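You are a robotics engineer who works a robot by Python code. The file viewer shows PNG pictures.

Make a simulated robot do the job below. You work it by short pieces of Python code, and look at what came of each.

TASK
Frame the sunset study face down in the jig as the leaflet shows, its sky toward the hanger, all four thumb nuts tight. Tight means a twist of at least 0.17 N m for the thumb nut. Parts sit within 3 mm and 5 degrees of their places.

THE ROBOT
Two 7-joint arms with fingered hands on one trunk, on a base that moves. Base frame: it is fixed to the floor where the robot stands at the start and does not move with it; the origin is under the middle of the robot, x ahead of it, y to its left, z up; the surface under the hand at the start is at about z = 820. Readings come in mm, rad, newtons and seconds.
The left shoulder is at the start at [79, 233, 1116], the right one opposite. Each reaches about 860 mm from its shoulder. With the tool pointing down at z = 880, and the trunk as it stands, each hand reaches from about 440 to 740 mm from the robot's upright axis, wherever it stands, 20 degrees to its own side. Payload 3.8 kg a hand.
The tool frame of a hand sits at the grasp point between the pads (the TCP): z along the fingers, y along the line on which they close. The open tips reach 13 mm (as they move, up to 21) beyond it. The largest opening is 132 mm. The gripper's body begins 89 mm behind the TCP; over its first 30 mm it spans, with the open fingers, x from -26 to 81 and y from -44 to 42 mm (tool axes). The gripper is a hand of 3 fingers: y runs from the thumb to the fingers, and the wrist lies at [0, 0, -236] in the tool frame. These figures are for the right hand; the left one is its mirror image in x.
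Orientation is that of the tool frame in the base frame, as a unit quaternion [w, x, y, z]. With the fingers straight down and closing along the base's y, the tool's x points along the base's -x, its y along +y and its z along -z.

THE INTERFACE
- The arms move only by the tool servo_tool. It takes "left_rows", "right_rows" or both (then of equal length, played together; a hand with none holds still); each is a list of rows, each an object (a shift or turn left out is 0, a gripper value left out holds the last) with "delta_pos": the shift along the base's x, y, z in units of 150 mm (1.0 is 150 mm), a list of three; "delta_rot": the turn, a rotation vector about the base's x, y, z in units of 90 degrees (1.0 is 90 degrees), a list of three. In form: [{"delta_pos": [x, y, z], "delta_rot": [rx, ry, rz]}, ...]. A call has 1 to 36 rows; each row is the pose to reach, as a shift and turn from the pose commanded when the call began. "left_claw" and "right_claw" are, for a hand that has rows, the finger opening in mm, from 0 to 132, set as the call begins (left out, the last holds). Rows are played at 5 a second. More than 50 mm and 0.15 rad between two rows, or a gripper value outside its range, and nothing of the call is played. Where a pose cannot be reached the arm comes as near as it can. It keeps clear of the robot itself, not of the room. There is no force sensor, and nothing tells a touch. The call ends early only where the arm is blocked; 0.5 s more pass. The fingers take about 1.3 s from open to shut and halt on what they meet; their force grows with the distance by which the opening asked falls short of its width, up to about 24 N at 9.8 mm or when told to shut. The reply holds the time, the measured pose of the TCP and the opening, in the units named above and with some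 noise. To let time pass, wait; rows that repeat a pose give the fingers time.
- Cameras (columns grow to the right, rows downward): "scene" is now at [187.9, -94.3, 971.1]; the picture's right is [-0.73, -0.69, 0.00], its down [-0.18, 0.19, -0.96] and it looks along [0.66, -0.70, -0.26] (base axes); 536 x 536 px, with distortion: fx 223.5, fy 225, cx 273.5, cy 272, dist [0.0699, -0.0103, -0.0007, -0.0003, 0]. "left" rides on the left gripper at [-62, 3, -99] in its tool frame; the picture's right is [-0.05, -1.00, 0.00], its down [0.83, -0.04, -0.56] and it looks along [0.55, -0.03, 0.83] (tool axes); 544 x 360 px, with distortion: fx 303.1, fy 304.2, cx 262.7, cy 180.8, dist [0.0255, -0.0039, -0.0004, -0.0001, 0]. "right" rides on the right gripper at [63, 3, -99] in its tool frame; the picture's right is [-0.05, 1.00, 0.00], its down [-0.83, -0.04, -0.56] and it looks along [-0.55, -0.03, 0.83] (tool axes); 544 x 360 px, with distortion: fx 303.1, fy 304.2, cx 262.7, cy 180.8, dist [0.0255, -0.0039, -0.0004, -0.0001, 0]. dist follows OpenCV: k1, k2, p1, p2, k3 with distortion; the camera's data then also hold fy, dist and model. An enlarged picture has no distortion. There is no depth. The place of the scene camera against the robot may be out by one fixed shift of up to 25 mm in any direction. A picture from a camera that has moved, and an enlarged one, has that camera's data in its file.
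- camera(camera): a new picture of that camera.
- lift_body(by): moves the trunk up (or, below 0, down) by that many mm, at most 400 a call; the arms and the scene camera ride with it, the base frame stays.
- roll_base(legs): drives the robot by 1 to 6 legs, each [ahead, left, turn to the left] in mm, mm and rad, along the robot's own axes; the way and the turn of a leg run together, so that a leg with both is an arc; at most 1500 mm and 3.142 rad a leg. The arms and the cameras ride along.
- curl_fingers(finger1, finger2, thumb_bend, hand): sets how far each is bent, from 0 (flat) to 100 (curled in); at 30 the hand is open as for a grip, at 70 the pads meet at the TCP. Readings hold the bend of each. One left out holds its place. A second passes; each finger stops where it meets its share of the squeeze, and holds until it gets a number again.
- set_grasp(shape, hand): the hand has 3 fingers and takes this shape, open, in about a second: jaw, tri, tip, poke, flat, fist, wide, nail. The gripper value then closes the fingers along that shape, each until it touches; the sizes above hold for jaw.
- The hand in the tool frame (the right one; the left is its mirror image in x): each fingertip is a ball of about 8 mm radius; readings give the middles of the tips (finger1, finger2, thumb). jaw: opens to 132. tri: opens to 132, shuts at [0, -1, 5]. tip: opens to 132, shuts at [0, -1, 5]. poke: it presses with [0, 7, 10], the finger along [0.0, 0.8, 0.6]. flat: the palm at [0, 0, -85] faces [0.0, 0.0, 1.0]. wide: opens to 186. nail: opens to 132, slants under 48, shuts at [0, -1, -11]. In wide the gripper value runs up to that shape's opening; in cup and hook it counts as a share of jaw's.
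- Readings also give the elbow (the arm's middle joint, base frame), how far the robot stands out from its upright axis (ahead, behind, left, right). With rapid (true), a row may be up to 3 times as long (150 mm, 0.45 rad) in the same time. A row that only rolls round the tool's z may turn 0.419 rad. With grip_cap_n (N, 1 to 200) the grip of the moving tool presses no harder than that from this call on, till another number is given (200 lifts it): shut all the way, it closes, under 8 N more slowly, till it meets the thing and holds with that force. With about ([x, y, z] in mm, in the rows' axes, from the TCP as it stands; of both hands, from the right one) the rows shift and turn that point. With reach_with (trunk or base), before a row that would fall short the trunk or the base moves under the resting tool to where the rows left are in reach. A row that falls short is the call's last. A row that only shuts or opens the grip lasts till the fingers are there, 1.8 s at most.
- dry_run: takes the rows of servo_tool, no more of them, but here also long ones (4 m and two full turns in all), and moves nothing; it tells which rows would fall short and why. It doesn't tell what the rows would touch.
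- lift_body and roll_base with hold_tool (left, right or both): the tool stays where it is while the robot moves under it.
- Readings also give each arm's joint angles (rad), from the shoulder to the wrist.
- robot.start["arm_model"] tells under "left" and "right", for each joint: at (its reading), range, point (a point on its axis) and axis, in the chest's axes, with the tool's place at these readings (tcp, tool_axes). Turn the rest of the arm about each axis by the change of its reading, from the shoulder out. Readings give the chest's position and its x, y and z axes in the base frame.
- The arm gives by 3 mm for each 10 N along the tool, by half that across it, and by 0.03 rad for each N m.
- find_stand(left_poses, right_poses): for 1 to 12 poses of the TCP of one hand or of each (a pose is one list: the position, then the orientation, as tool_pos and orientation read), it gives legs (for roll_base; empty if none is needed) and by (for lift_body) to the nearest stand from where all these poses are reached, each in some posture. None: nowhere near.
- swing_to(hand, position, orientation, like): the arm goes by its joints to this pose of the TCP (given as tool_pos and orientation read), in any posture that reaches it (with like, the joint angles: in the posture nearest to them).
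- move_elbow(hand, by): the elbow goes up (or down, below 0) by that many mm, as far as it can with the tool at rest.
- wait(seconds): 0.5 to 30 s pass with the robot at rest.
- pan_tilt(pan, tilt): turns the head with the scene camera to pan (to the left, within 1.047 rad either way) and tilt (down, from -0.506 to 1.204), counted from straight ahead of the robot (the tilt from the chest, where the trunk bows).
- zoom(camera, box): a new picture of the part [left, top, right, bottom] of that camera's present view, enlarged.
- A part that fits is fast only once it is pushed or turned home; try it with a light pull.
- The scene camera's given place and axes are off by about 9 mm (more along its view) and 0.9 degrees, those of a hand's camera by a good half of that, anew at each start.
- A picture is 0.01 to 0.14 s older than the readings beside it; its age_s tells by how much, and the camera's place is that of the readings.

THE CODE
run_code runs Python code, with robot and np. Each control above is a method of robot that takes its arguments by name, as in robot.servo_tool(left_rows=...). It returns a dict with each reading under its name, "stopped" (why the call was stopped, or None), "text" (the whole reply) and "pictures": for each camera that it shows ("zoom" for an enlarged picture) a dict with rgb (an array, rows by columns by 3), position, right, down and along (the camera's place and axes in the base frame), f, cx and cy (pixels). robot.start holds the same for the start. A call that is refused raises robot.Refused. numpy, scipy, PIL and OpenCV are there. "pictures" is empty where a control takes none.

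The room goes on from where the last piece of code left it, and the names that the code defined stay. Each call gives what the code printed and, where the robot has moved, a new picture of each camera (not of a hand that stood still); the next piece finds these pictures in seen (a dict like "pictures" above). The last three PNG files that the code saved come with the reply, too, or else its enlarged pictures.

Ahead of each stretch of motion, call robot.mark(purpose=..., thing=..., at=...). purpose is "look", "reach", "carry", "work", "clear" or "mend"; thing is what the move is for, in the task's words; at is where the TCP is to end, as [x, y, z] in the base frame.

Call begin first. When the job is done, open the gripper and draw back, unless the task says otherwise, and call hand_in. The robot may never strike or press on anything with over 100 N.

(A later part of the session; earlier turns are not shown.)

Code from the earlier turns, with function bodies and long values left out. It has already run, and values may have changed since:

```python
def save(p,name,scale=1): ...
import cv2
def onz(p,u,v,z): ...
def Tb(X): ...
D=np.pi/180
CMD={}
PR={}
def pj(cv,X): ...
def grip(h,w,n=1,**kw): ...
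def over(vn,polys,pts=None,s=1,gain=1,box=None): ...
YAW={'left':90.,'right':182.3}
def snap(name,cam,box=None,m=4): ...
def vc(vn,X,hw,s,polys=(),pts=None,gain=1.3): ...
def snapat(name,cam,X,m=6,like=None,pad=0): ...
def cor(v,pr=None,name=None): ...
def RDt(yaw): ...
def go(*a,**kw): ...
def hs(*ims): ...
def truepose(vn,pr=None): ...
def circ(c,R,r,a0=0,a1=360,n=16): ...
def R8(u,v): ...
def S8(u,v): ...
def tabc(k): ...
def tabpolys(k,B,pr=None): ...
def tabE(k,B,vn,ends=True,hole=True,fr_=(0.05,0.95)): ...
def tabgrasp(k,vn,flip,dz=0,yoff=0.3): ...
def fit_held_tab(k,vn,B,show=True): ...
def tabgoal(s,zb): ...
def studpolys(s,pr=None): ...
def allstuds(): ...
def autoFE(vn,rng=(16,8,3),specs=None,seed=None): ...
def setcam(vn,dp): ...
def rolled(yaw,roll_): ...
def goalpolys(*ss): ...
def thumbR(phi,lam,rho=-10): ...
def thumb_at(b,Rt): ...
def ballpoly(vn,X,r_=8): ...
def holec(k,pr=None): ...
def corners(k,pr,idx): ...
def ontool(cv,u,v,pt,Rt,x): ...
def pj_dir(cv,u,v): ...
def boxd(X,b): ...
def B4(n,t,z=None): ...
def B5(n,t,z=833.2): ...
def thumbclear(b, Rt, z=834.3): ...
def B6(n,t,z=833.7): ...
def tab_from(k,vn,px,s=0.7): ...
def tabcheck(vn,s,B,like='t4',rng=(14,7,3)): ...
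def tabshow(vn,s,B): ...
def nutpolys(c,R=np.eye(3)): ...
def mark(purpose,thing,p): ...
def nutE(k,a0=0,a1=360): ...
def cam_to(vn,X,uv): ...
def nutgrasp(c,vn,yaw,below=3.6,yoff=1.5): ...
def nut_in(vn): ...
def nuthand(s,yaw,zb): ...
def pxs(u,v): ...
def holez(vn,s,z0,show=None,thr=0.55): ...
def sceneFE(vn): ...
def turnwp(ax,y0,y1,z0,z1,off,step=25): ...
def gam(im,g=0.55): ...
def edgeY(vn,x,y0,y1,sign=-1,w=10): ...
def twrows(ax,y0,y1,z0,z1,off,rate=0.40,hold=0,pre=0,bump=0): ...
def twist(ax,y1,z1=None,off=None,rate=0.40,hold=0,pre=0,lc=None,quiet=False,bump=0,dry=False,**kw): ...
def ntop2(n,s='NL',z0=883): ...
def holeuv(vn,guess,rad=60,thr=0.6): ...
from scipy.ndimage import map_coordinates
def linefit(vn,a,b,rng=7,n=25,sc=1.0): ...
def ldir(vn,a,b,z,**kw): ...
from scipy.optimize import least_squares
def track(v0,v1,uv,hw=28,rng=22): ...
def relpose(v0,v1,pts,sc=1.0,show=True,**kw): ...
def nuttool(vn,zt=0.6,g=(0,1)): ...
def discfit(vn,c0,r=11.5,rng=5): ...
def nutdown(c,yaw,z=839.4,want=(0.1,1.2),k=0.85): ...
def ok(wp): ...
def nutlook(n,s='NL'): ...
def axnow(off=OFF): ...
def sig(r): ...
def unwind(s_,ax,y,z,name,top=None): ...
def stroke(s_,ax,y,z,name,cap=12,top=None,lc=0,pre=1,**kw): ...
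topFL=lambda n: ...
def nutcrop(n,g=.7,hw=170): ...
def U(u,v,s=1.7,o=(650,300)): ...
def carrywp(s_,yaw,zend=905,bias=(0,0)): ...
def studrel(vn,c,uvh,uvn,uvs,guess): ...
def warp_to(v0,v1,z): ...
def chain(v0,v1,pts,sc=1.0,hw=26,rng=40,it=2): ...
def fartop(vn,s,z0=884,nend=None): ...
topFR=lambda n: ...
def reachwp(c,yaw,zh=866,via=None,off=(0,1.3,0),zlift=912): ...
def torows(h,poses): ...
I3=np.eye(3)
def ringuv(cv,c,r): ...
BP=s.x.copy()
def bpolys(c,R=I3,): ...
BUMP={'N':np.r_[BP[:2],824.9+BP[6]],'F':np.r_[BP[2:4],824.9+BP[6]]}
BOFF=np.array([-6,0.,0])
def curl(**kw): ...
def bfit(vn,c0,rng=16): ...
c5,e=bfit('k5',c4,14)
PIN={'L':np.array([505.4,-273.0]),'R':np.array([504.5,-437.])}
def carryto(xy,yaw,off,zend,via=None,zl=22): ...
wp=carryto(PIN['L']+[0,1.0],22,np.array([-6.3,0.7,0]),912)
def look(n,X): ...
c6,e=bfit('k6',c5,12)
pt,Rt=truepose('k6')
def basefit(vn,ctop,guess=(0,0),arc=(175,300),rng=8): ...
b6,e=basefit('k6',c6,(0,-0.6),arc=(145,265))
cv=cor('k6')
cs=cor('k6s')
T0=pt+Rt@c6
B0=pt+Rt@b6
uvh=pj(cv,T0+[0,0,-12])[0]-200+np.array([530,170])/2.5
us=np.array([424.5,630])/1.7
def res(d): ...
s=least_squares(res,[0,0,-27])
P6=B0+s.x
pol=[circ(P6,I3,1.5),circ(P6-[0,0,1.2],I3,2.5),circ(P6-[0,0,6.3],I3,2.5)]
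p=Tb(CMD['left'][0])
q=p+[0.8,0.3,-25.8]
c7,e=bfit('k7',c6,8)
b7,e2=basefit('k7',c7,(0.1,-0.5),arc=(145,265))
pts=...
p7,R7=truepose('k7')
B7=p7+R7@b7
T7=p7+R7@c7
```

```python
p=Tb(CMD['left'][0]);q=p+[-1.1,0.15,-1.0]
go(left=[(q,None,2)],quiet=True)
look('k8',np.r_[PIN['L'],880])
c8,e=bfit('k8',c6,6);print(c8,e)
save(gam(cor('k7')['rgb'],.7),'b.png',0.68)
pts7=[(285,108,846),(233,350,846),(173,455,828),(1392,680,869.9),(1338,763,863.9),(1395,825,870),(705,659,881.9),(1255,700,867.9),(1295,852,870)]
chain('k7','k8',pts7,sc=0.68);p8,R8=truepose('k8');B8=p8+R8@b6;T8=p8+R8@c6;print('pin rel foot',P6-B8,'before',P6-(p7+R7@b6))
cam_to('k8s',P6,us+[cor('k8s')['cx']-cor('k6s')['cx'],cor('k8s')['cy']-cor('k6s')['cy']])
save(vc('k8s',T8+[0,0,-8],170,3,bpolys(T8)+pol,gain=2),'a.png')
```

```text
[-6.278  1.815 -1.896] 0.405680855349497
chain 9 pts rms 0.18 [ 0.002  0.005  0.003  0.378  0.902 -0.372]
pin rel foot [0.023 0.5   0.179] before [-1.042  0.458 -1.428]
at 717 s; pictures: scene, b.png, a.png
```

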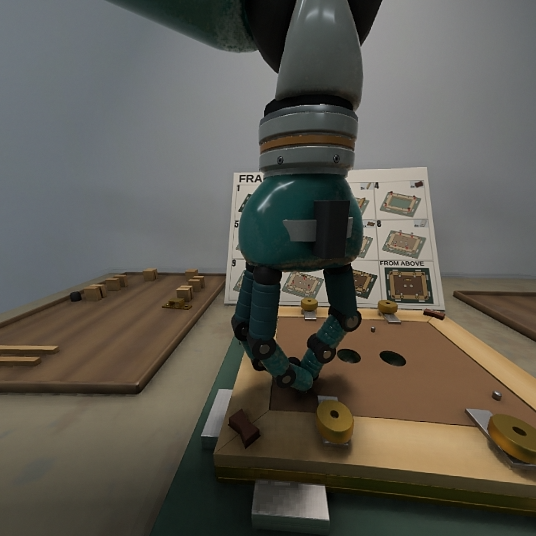

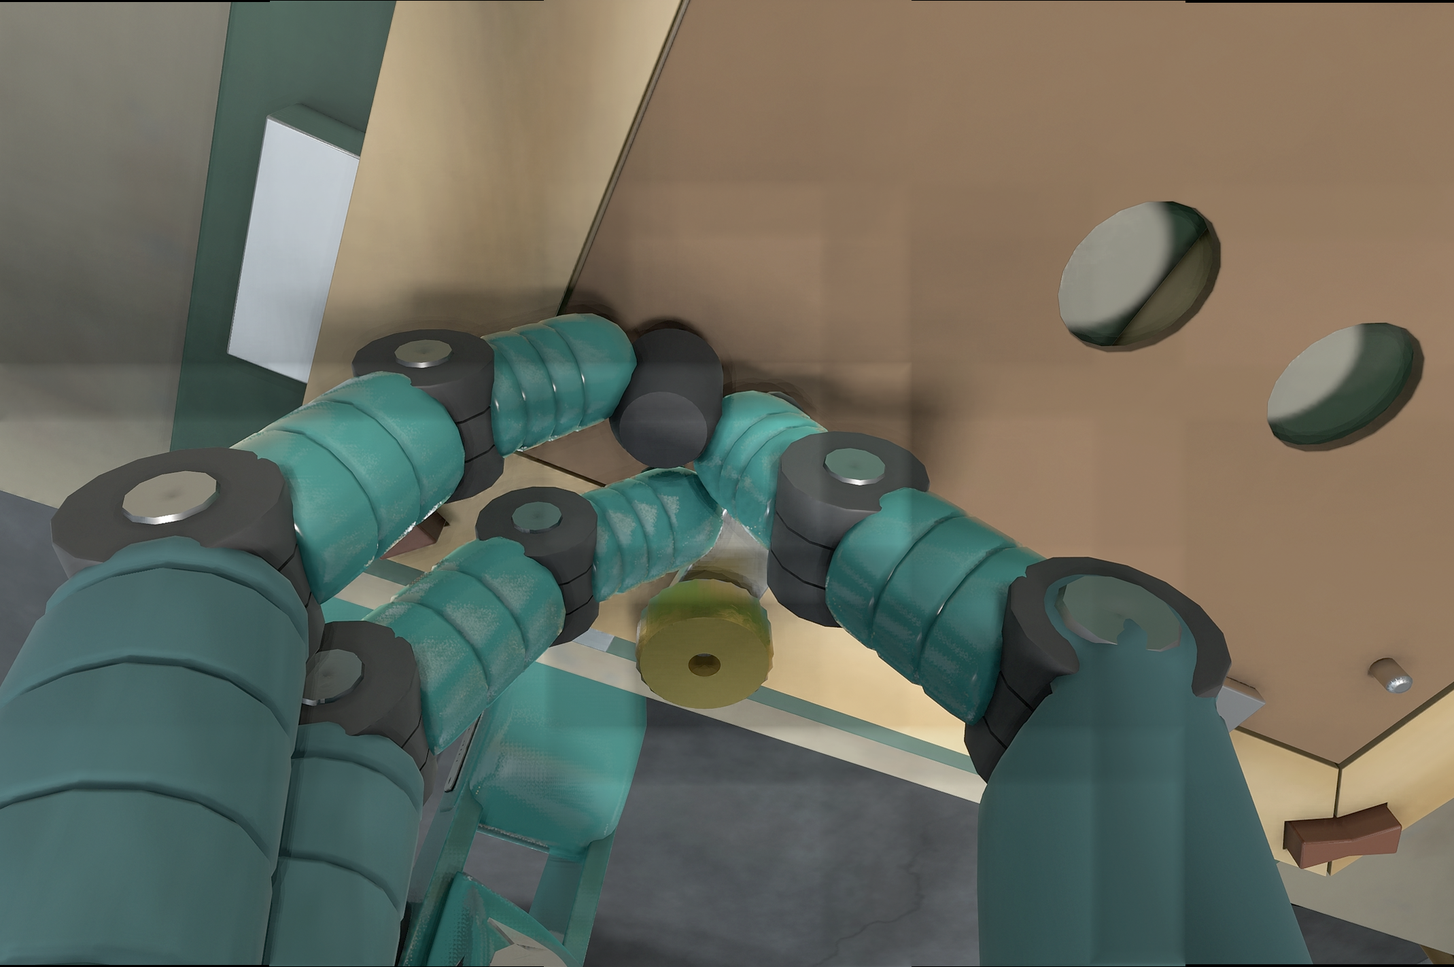

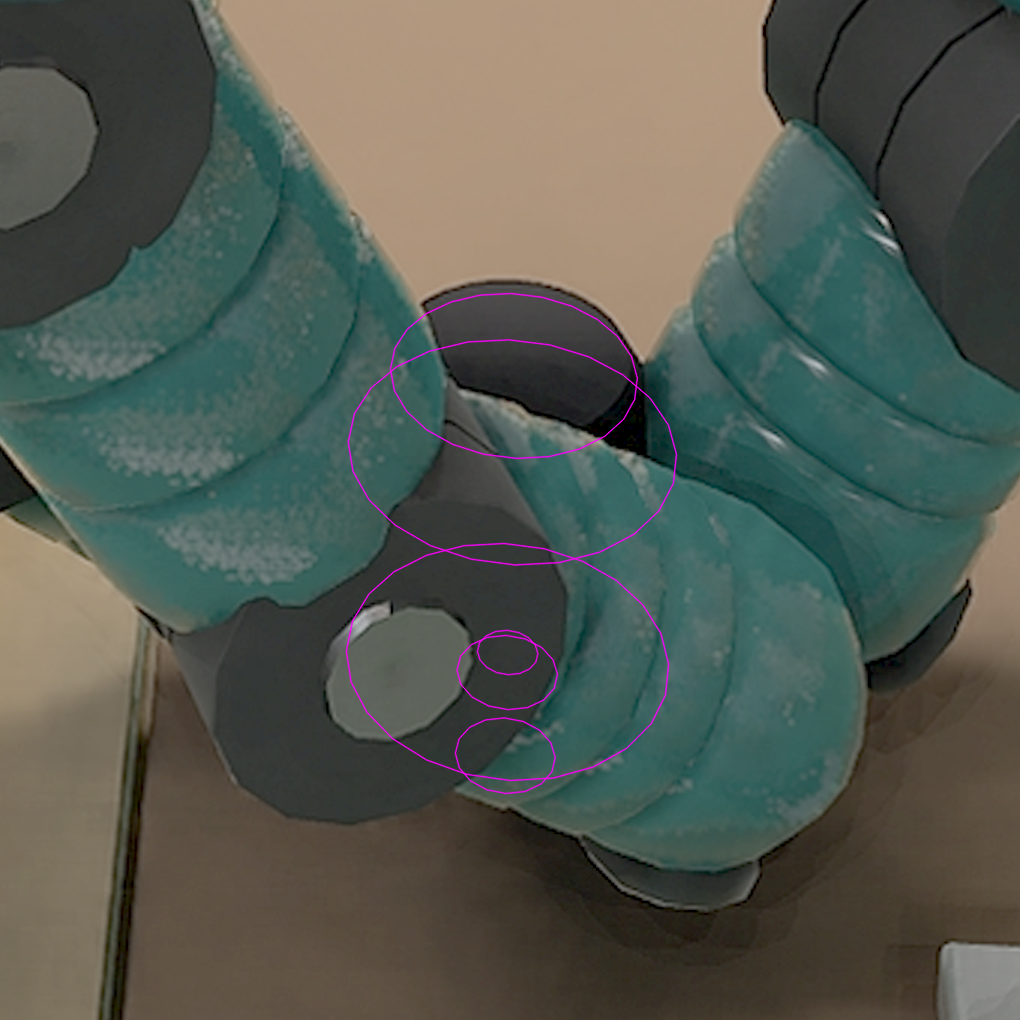

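```python
p=Tb(CMD['left'][0]);q=np.r_[p[:2]+[-0.15,0.35],878.6]
go(left=[(q,None,2.2)])
look('k9',np.r_[PIN['L'],880])
c9,e=bfit('k9',c6,10);print(c9,e)
chain('k7','k9',pts7,sc=0.68);p9,R9=truepose('k9');T9=p9+R9@c9;print('top rel pin top',T9-P6,'(seated: 10.5)')
save(hs(vc('k8',p8+R8@c8+[0,0,-6],150,2.4,[],gain=2.2),vc('k9',p9+R9@c8+[0,0,-6],150,2.4,[],gain=2.2)),'a.png')
```

```text
left pos [ 498.262 -274.481  879.2  ] yaw 22.17 z-axis [   0.1    0.3 -100. ] err [-1.109 -0.272  0.6  ] [ 0.15  -0.062  0.173] grip 4.0 tri 
   tips [[-12.2, 14.0, 4.5], [12.3, 1.3, 2.7], [0.0, -10.5, 4.4]] q [2.073, 0.663, -1.656, 1.901, -1.433, 1.215, 0.443] elbow [ 488.    6. 1218.]
t 718.7 base [ 104.818 -266.002] head -0.003 chest z 1133.0 stopped None
[-6.255  1.686 -2.073] 0.24192394948829155
chain 8 pts rms 0.64 [-0.001  0.004  0.001  0.066  1.954 -0.742]
top rel pin top [-0.597  0.708 10.537] (seated: 10.5)
at 719 s; pictures: scene, left, a.png
```

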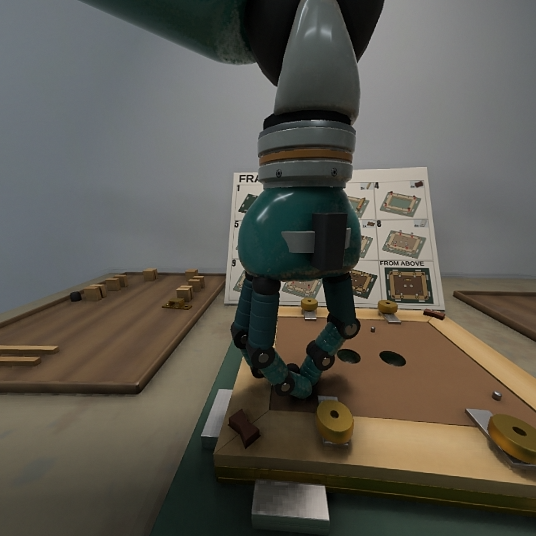

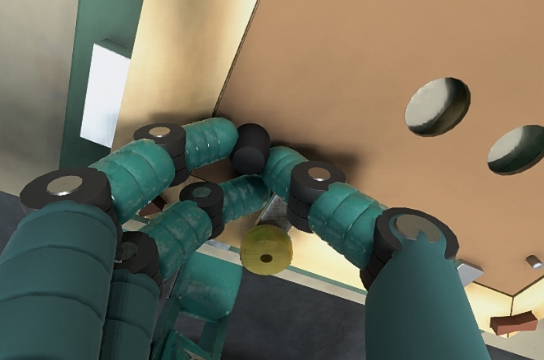

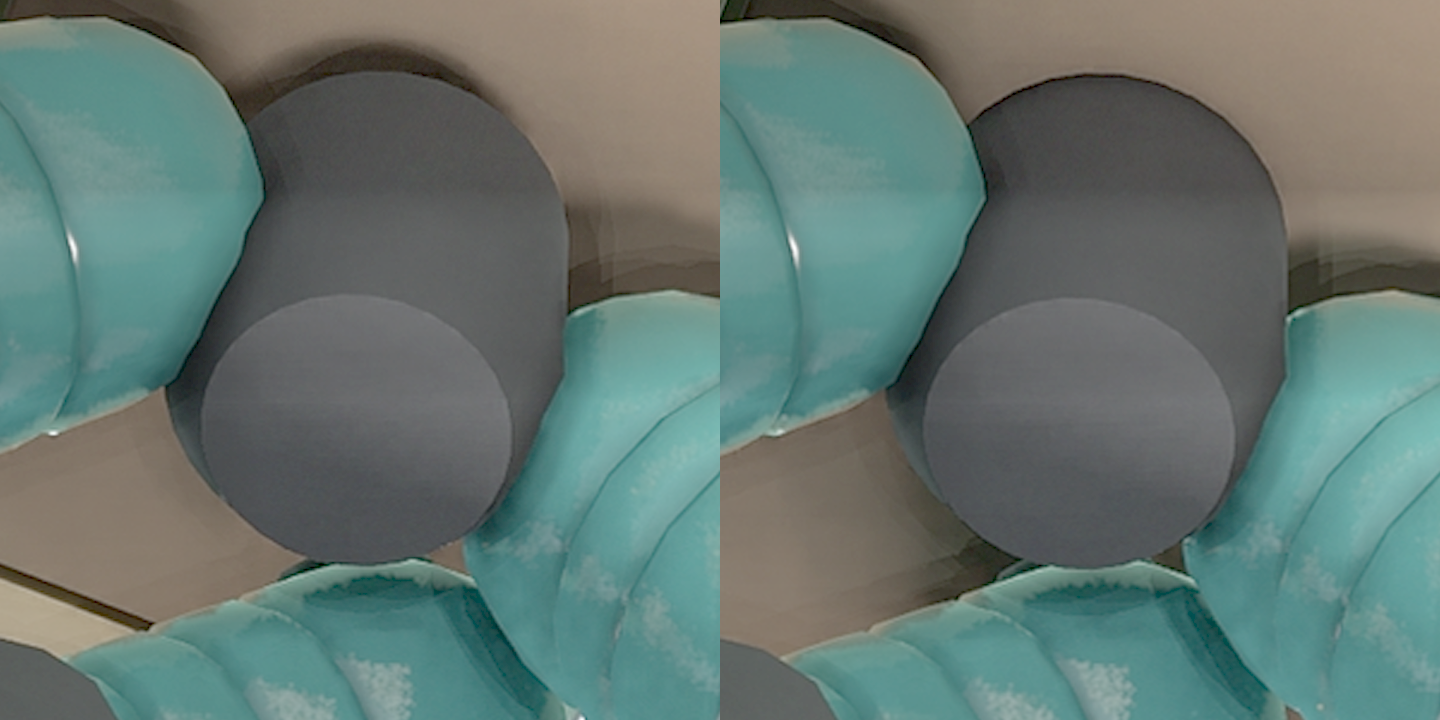

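```python
p=Tb(CMD['left'][0]);mark('work','bumper',np.r_[p[:2],875.6])
go(left=[(np.r_[p[:2],875.6],None,1.5)],hold=1,lc=0,grip_cap_n=14)
look('k10',np.r_[PIN['L'],880]);c10,e=bfit('k10',c9,10);print(c10,e)
chain('k7','k10',pts7,sc=0.68);p_,R_=truepose('k10');print('tcp',p_,'top rel pin top',p_+R_@c10-P6)
go(left=[(np.r_[p[:2],880.3],None,2.5)])
look('k11',np.r_[PIN['L'],880]);c11,e=bfit('k11',c9,10);print(c11,e)
chain('k7','k11',pts7,sc=0.68);p11,R11=truepose('k11');print('tcp',p11,'top rel pin top',p11+R11@c11-P6)
save(hs(vc('k10',p_+R_@c8+[0,0,-6],150,2.4,[],gain=2.2),vc('k11',p11+R11@c8+[0,0,-6],150,2.4,[],gain=2.2)),'a.png')
```

```text
left pos [ 498.97  -275.375  878.   ] yaw 22.17 z-axis [   0.3    0.3 -100. ] err [-0.401 -1.166  2.4  ] [ 0.194 -0.168  0.173] grip 4.5 tri 
   tips [[-12.2, 14.0, 4.5], [11.6, -1.3, 1.6], [-0.2, -10.0, 4.3]] q [2.072, 0.661, -1.658, 1.897, -1.435, 1.215, 0.443] elbow [ 484.    7. 1215.]
t 719.7 base [ 104.726 -266.042] head -0.003 chest z 1133.0 stopped None
[-6.223  1.976 -2.883] 0.26859814179141617
chain 8 pts rms 0.82 [ 0.004  0.005  0.002 -0.583  2.342 -0.483]
tcp [ 497.764 -275.596  878.59 ] top rel pin top [-0.079  0.421 10.424]
left pos [ 499.166 -275.835  879.6  ] yaw 22.17 z-axis [   0.     0.4 -100. ] err [-0.205 -1.626 -0.7  ] [ 0.256 -0.018  0.173] grip 4.6 tri 
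   tips [[-12.2, 14.0, 4.5], [11.6, -1.3, 1.6], [-0.2, -10.0, 4.3]] q [2.075, 0.661, -1.656, 1.897, -1.429, 1.218, 0.442] elbow [ 489.    8. 1216.]
t 720.6 base [ 104.818 -266.002] head -0.003 chest z 1132.8 stopped None
[-6.176  1.856 -1.897] 0.21982101366254722
chain 8 pts rms 1.05 [-0.002  0.004  0.001 -0.269  1.04  -0.213]
tcp [ 497.626 -275.327  879.828] top rel pin top [-0.201  0.562 10.653]
at 721 s; pictures: scene, a.png
```

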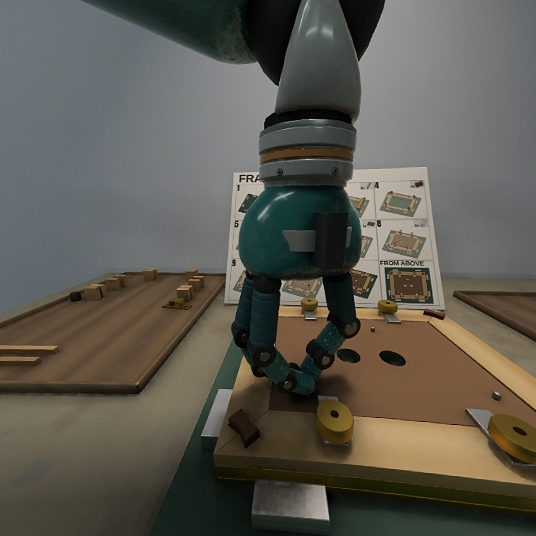

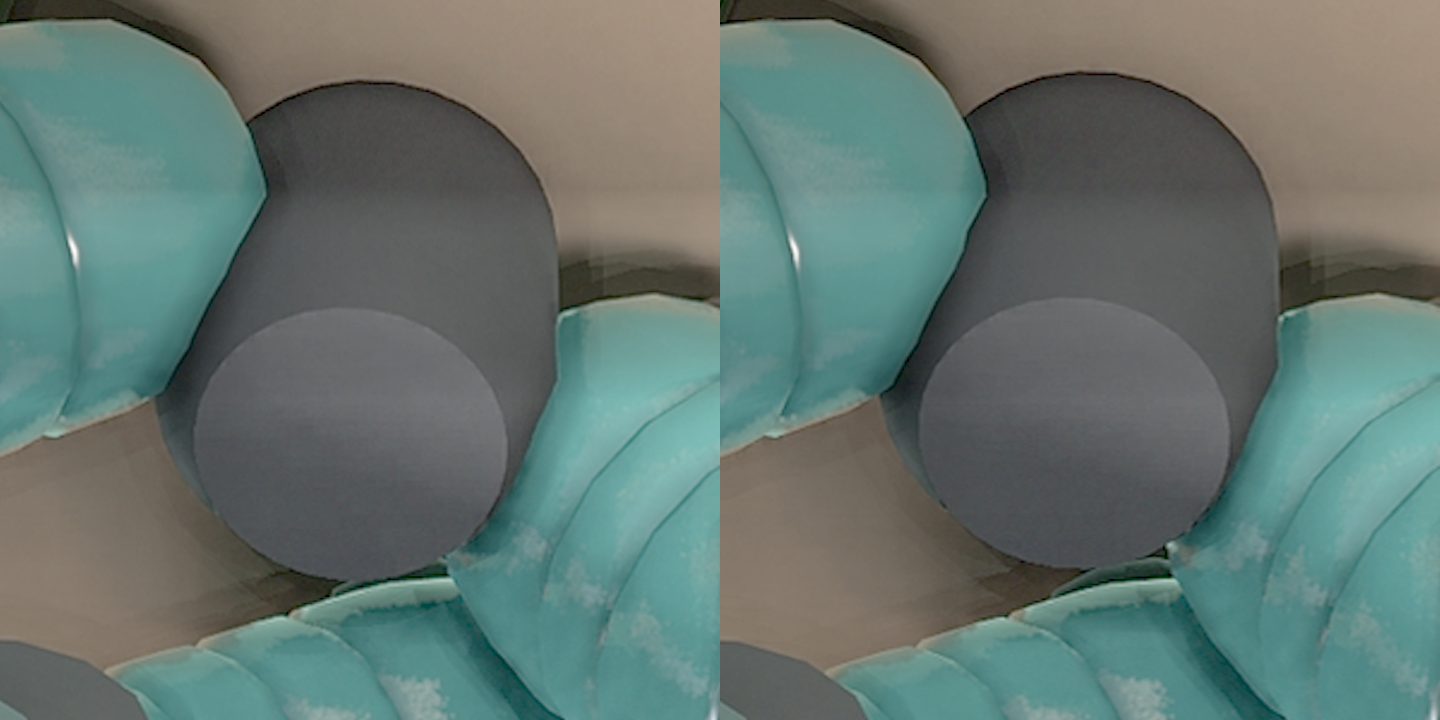

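```python
p=Tb(CMD['left'][0]);mark('clear','bumper',p+[0,0,30])
r=grip('left',28)
wp=reachwp(BUMP['F'][:2],95,zh=868,off=BOFF);print(ok(wp))
mark('reach','bumper',wp[-1][0]);r=go(left=wp)
snap('l1','left');PR['v_l1']=PR['v_u4'].copy()
c,e=bfit('l1',[-6,0,27],22);print(c,e)
pt,Rt=truepose('l1');print(pt,pt+Rt@c)
save(over('l1',bpolys(pt+Rt@c),None,s=0.68,gain=1.6),'a.png')
snapat('l1s','scene',[np.r_[PIN['L'],872]],m=6);PR['v_l1s']=PR['v_u4s'].copy();save(gam(cor('l1s')['rgb'],.7),'b.png',1.6)
```

```text
left pos [ 500.297 -274.918  880.1  ] yaw 22.17 z-axis [   0.1    0.3 -100. ] err [ 0.926 -0.709 -0.2  ] [ 0.15  -0.062  0.173] grip 27.1 tri 
   tips [[-12.8, 22.3, 4.8], [12.3, 20.4, 5.5], [0.3, -22.7, 4.5]] q [2.075, 0.665, -1.655, 1.899, -1.429, 1.218, 0.442] elbow [ 489.    8. 1216.]
t 722.0 base [ 104.818 -266.002] head -0.003 chest z 1133.0 stopped None
True
left pos [757.713 163.672 868.3  ] yaw 94.86 z-axis [   0.2   -0.4 -100. ] err [-0.535 -0.558  0.3  ] [-0.216 -0.138 -0.142] grip 27.8 tri 
   tips [[-12.8, 22.3, 4.8], [12.0, 21.7, 4.8], [0.3, -22.7, 4.5]] q [1.752, 0.887, -1.677, 0.417, -1.159, 1.419, -0.038] elbow [ 467.   99. 1138.]
t 726.3 base [ 104.726 -266.042] head -0.003 chest z 1133.5 stopped None
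[-5.864 -1.257 26.122] 0.2281759816971847
[756.882 163.262 869.486] [757.77  169.191 843.363]
at 726 s; pictures: scene, left, a.png, b.png
```

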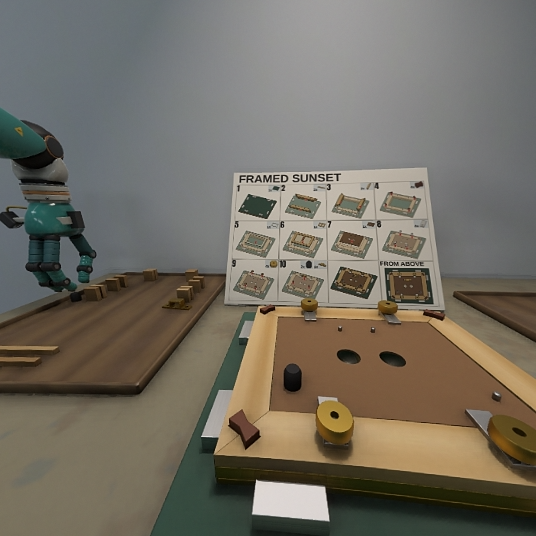

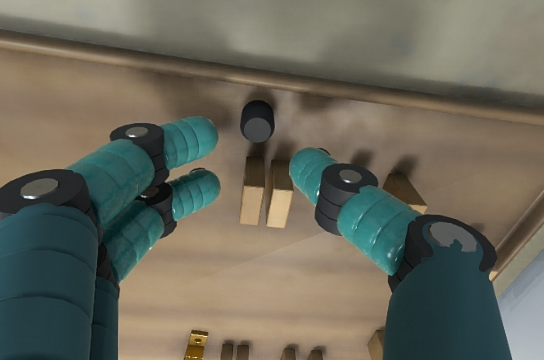

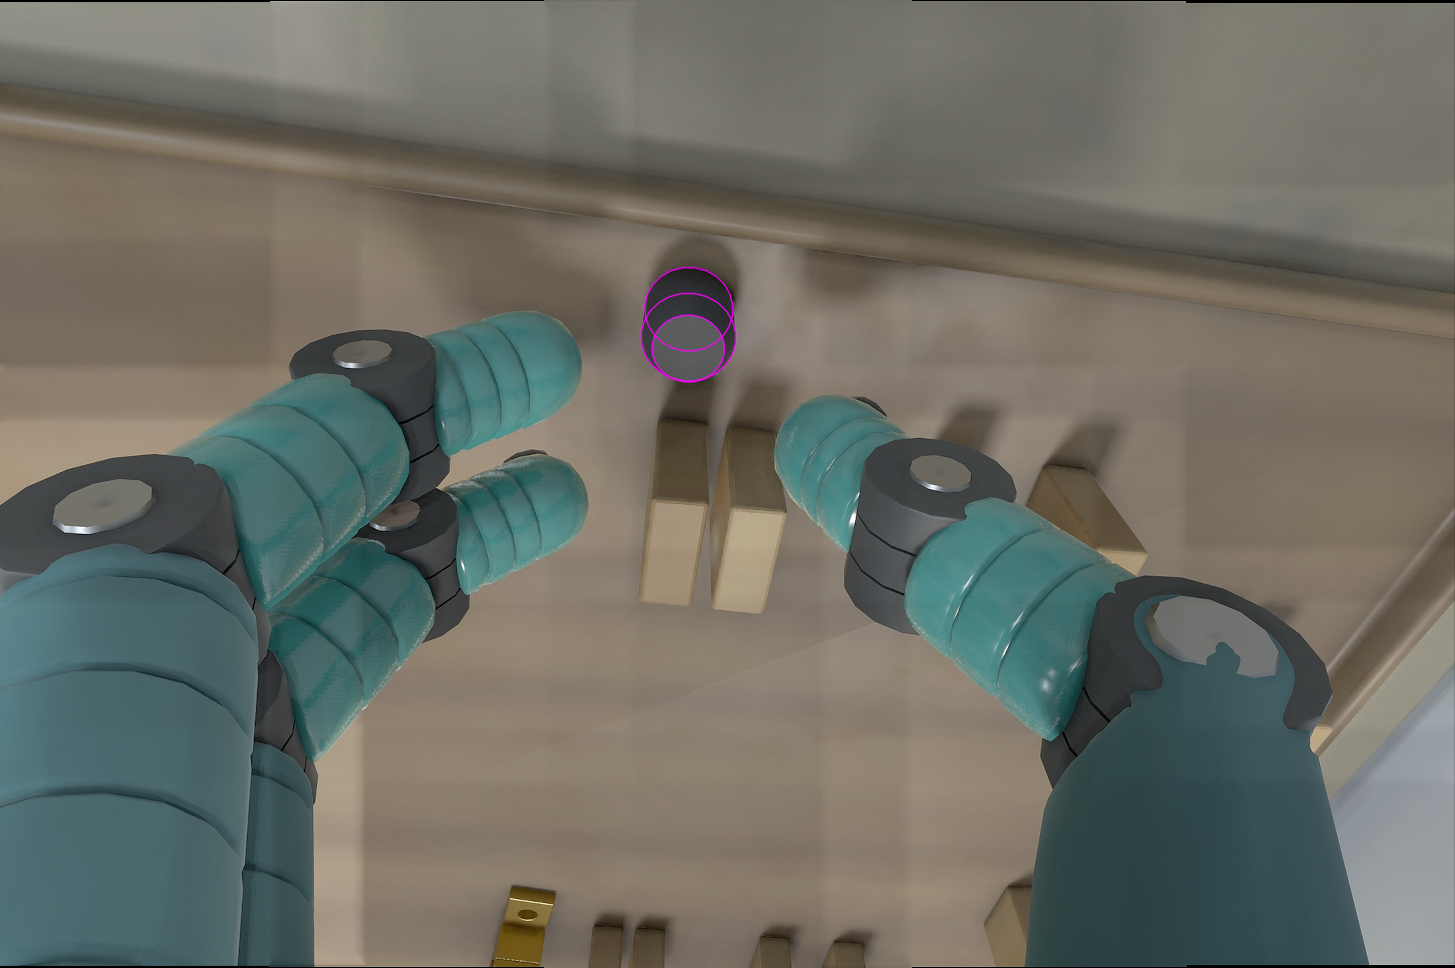

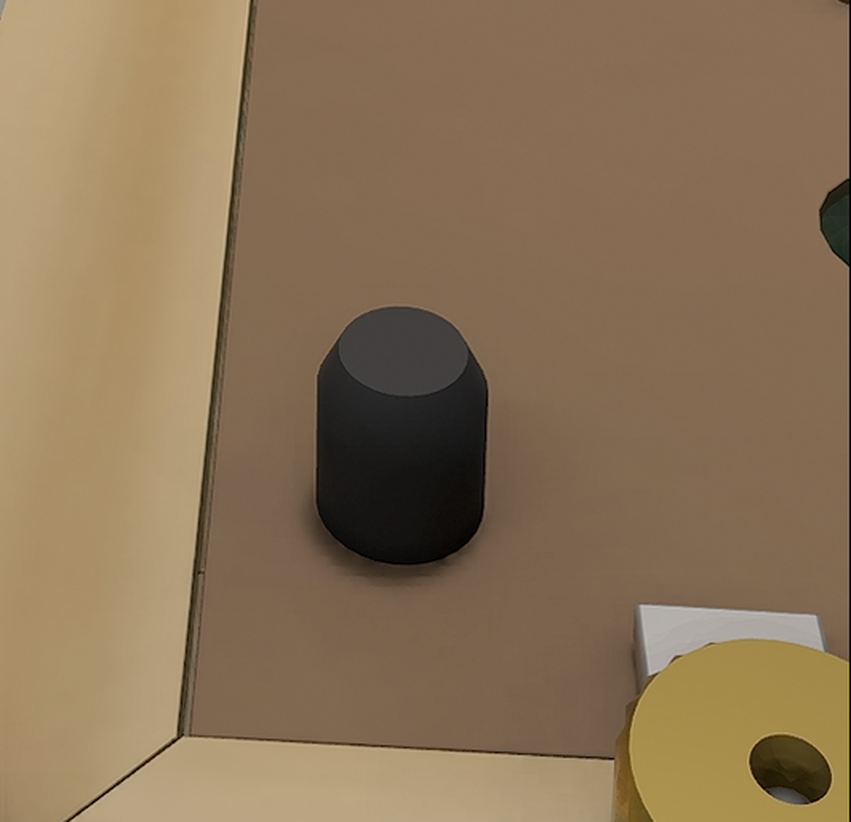

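```python
cv=cor('l1');X=pt+Rt@c;zf=X[2]-16.8
for nm,(u,v,z) in dict(blk1=(657,420,zf),blk1b=(707,423,zf),blk2=(778,431,zf),top1=(650,500,zf+23.4),top2=(786,511,zf+23.4),rimA=(560,211,zf+5.5),rimB=(800,247,zf+5.5)).items():
    print(nm,(Rt.T@(onz(cv,u/.68,v/.68,z)-X))[:2].round(1))
wp=nutdown(c,95,z=840.7,want=(-6,-0.3));print(ok(wp))
```

```text
blk1 [23.1  5.4]
blk1b [23.3 -4.5]
blk2 [ 24.5 -18.7]
top1 [26.   5.5]
top2 [ 27.3 -18.5]
rimA [-18.2  21.6]
rimB [-14.1 -18.1]
True
at 726 s; pictures: scene
```

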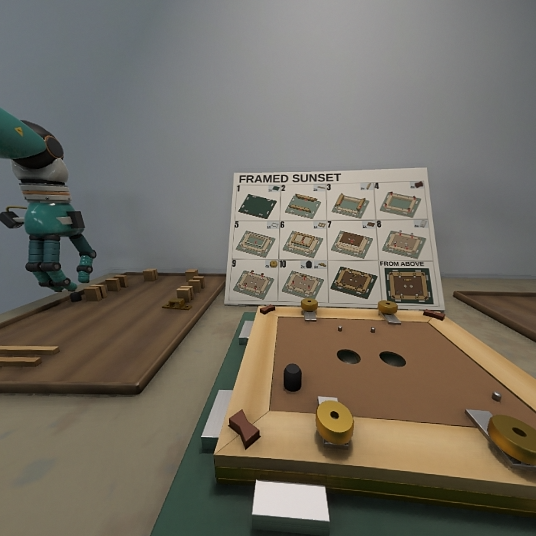

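```python
mark('reach','bumper',wp[-1][0]);go(left=wp)
snap('l2','left');PR['v_l2']=PR['v_u4'].copy();c2,e=bfit('l2',[-6,-0.3,-1.3],20);print(c2,e)
pt,Rt=truepose('l2');a=vc('l2',pt+Rt@c2,300,1.2,bpolys(pt+Rt@c2),gain=1.8)
if e<0.45 and abs(c2[0]+6)<1.3 and abs(c2[1]+0.3)<1.6 and -3<c2[2]<0.5:
    r=grip('left',9,n=2,grip_cap_n=9)
    snap('l3','left');PR['v_l3']=PR['v_u4'].copy();c3,e=bfit('l3',c2+[0,1,0],14);print(c3,e)
    pt,Rt=truepose('l3');a=hs(a,vc('l3',pt+Rt@c3,300,1.2,bpolys(pt+Rt@c3),gain=1.8))
save(a,'a.png')
```

```text
left pos [758.592 163.394 839.7  ] yaw 94.86 z-axis [   0.2   -0.4 -100. ] err [-0.476 -0.791 -1.   ] [-0.216 -0.138 -0.142] grip 27.8 tri 
   tips [[-12.8, 22.3, 4.8], [12.0, 21.7, 4.8], [0.3, -22.7, 4.5]] q [1.702, 0.801, -1.663, 0.271, -1.148, 1.407, -0.108] elbow [ 472.   82. 1113.]
t 727.5 base [ 104.818 -266.002] head -0.003 chest z 1133.4 stopped None
[-6.977  0.461 -0.759] 0.19980545908211042
left pos [759.946 164.298 840.2  ] yaw 94.86 z-axis [   0.2   -0.1 -100. ] err [ 0.878  0.112 -0.5  ] [-0.059 -0.098 -0.142] grip 12.0 tri 
   tips [[-11.9, 14.0, 5.9], [12.1, 11.4, 3.8], [0.4, -11.4, 1.8]] q [1.702, 0.803, -1.663, 0.272, -1.148, 1.407, -0.108] elbow [ 472.   82. 1112.]
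t 728.8 base [ 104.726 -266.042] head -0.003 chest z 1133.4 stopped None
[-6.527  1.773 -2.107] 1.1141035422656185
at 729 s; pictures: scene, left, a.png
```

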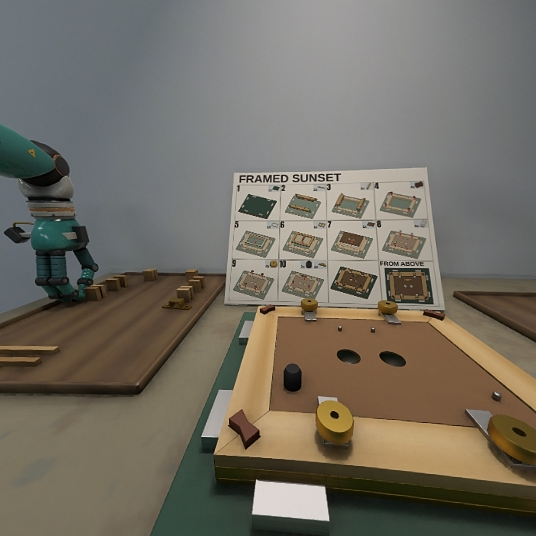

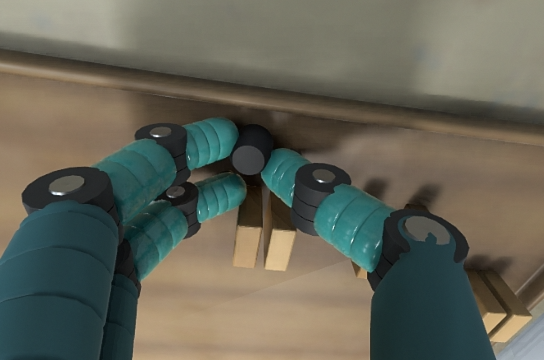

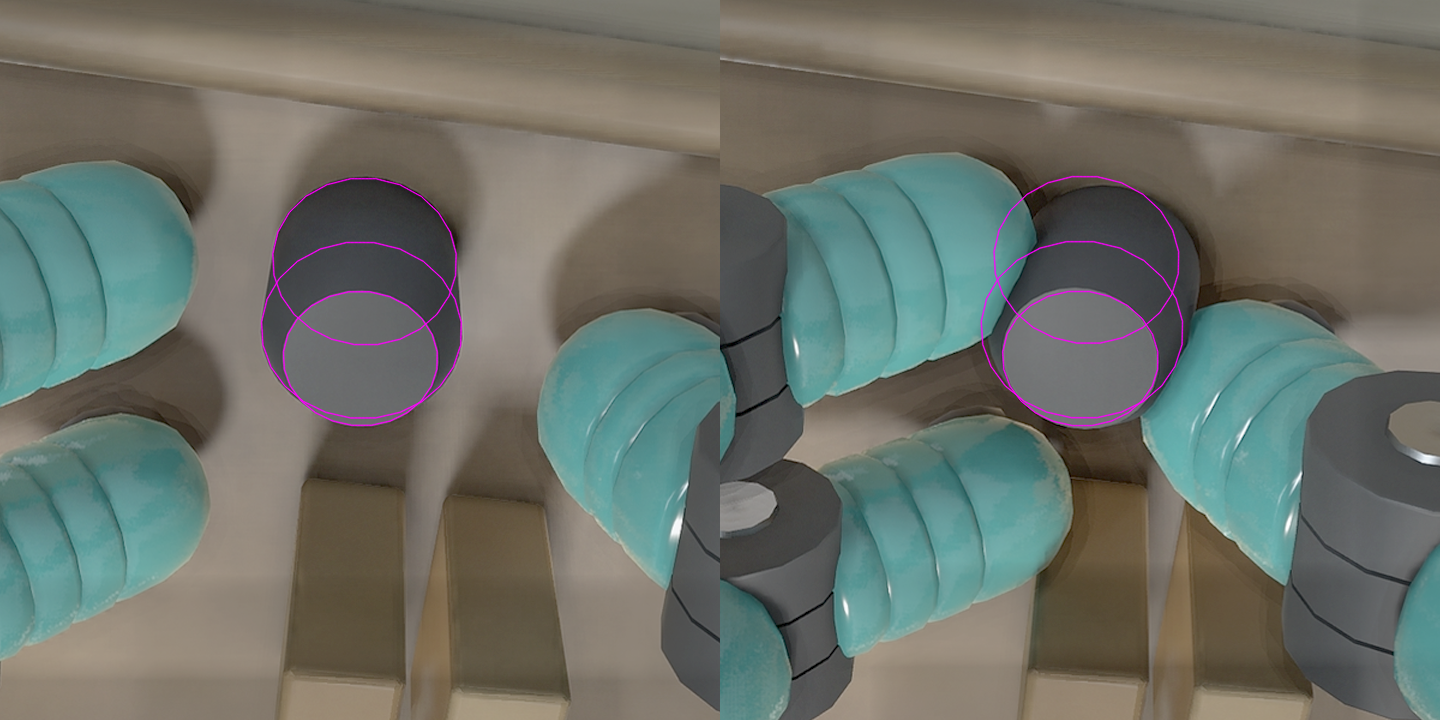

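```python
mark('mend','bumper',Tb(CMD['left'][0])-[0,0,1.4])
r=grip('left',24)
snap('l4','left');PR['v_l4']=PR['v_u4'].copy();c4,e=bfit('l4',c2,14);print(c4,e)
p=Tb(CMD['left'][0]);go(left=[(p+RDt(95)@[0.8*(c4[0]+6),0.8*(c4[1]+0.3),0]+[0,0,-1.3],None,3)])
snap('l5','left');PR['v_l5']=PR['v_u4'].copy();c5,e=bfit('l5',[-6,-0.3,-2],16);print(c5,e)
pt,Rt=truepose('l5');a=vc('l5',pt+Rt@c5,300,1.2,bpolys(pt+Rt@c5),gain=1.8)
save(a,'a.png')
```

```text
left pos [760.326 163.916 840.2  ] yaw 94.86 z-axis [   0.2   -0.4 -100. ] err [ 1.258 -0.269 -0.5  ] [-0.216 -0.138 -0.142] grip 22.5 tri 
   tips [[-12.0, 19.9, 5.6], [12.1, 18.8, 5.3], [-0.5, -19.8, 3.9]] q [1.702, 0.803, -1.663, 0.272, -1.148, 1.407, -0.106] elbow [ 472.   82. 1112.]
t 730.1 base [ 104.818 -266.002] head -0.003 chest z 1133.4 stopped None
[-5.656  0.777 -0.755] 0.1816374308975781
left pos [758.227 164.76  841.   ] yaw 94.86 z-axis [   0.2   -0.1 -100. ] err [-0.007  0.924  1.6  ] [-0.059 -0.098 -0.142] grip 23.7 tri 
   tips [[-12.0, 19.9, 5.6], [10.8, 19.6, 4.7], [-0.1, -20.6, 3.9]] q [1.703, 0.829, -1.667, 0.33, -1.152, 1.393, -0.079] elbow [ 470.   89. 1118.]
t 731.1 base [ 104.818 -266.002] head -0.003 chest z 1133.5 stopped None
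[-5.04  -0.582 -1.52 ] 0.21460104670448604
at 731 s; pictures: scene, left, a.png
```

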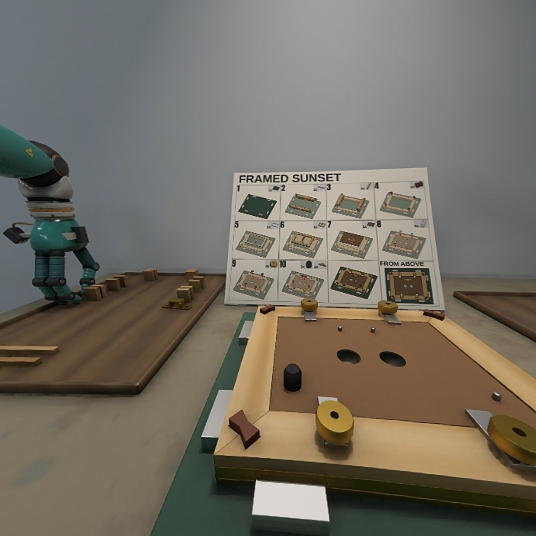

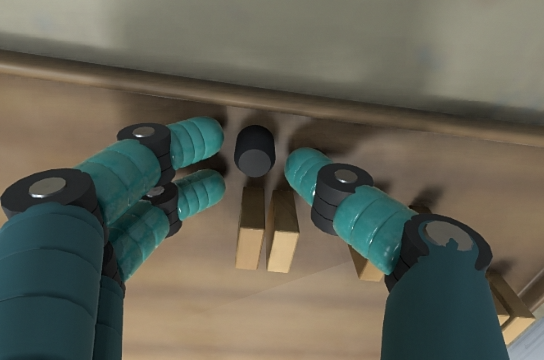

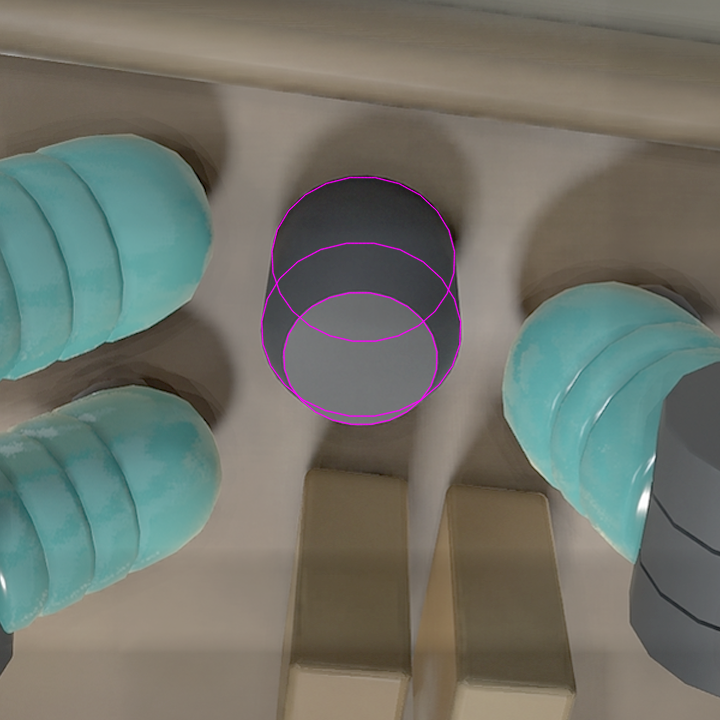

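```python
p=Tb(CMD['left'][0]);go(left=[(p+RDt(95)@[0.8,0,0]+[0,0,-0.7],None,3)],quiet=True)
r=grip('left',9,n=2,grip_cap_n=7)
snap('l6','left');PR['v_l6']=PR['v_u4'].copy();c6,e=bfit('l6',[-6,0.8,-2.2],14);print(c6,e)
pt,Rt=truepose('l6');save(vc('l6',pt+Rt@c6,300,1.7,bpolys(pt+Rt@c6),gain=1.8),'a.png')
```

```text
left pos [757.055 163.174 839.6  ] yaw 94.86 z-axis [   0.2   -0.1 -100. ] err [-1.248  0.135  0.9  ] [-0.059 -0.098 -0.142] grip 11.3 tri 
   tips [[-10.9, 12.5, 5.9], [11.8, 9.4, 3.6], [-0.1, -13.1, 3.2]] q [1.702, 0.831, -1.667, 0.337, -1.152, 1.391, -0.075] elbow [ 471.   91. 1116.]
t 733.0 base [ 104.818 -266.002] head -0.003 chest z 1133.4 stopped None
[-6.771  0.211 -3.202] 0.411554031766672
at 733 s; pictures: scene, left, a.png
```

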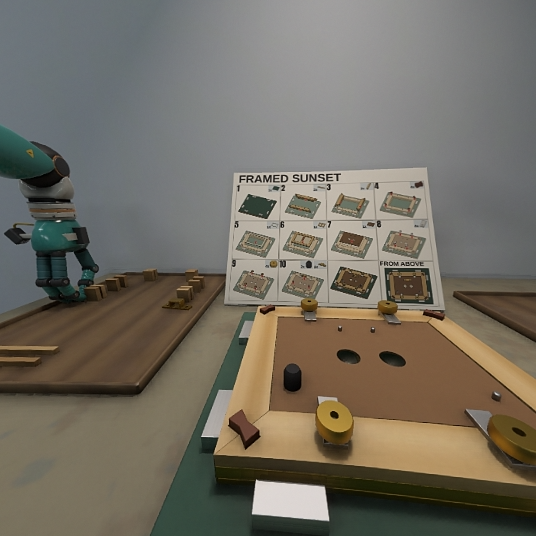

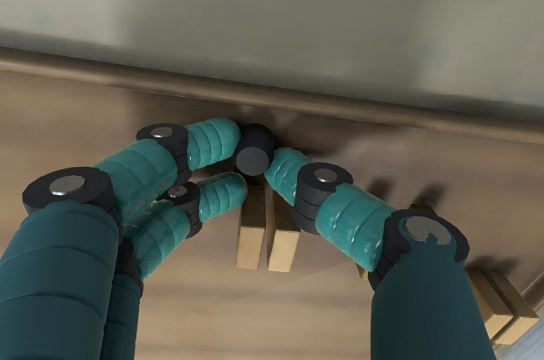

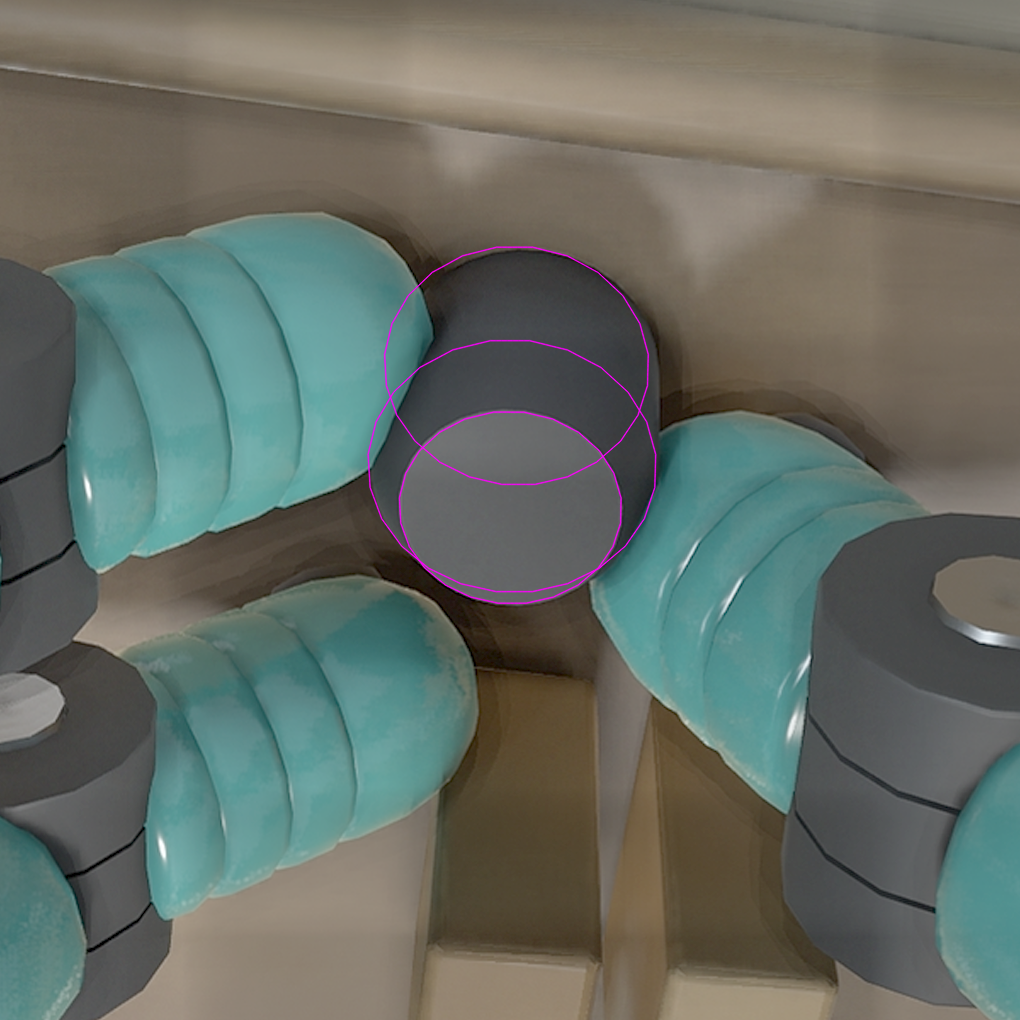

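```python
offb=np.array([-6.5,-0.3,0])
wp=carryto(PIN['R']+[-0.6,1.6],150,offb,912,zl=30);wp[0]=(wp[0][0]+[0,1.0,0],wp[0][1],8);print(ok(wp))
mark('carry','bumper',np.r_[wp[-1][0][:2],879]);go(left=wp)
look('l7',np.r_[PIN['R'],888])
c7,e=bfit('l7',c6,12);b7,e2=basefit('l7',c7,(0.1,-0.6),arc=(145,265));print(c7,e,b7-c7,e2);pt,Rt=truepose('l7')
save(over('l7',bpolys(pt+Rt@c7),None,s=0.68,gain=1.3),'a.png');save(gam(cor('l7s')['rgb'],.7),'b.png',1.7)
save(vc('l7',pt+Rt@c7+[0,0,-12],200,2.5,bpolys(pt+Rt@c7),gain=1.5),'c.png')
```

```text
True
left pos [ 507.696 -437.87   911.4  ] yaw 149.76 z-axis [  -0.2   -0.2 -100. ] err [-1.683  1.04  -0.6  ] [-0.107  0.121 -0.245] grip 9.5 tri 
   tips [[-10.9, 12.5, 5.9], [11.9, 9.3, 4.1], [-0.4, -13.7, 4.0]] q [2.271, 0.18, -1.707, 1.3, -1.124, 1.222, 2.515] elbow [ 454. -158. 1238.]
t 738.5 base [ 104.818 -266.002] head -0.003 chest z 1136.1 stopped None
[-6.758 -0.515 -2.877] 0.3467098469158385 [ 0.296 -0.509 16.801] 0.14583346863501218
at 739 s; pictures: scene, left, a.png, b.png, c.png
```

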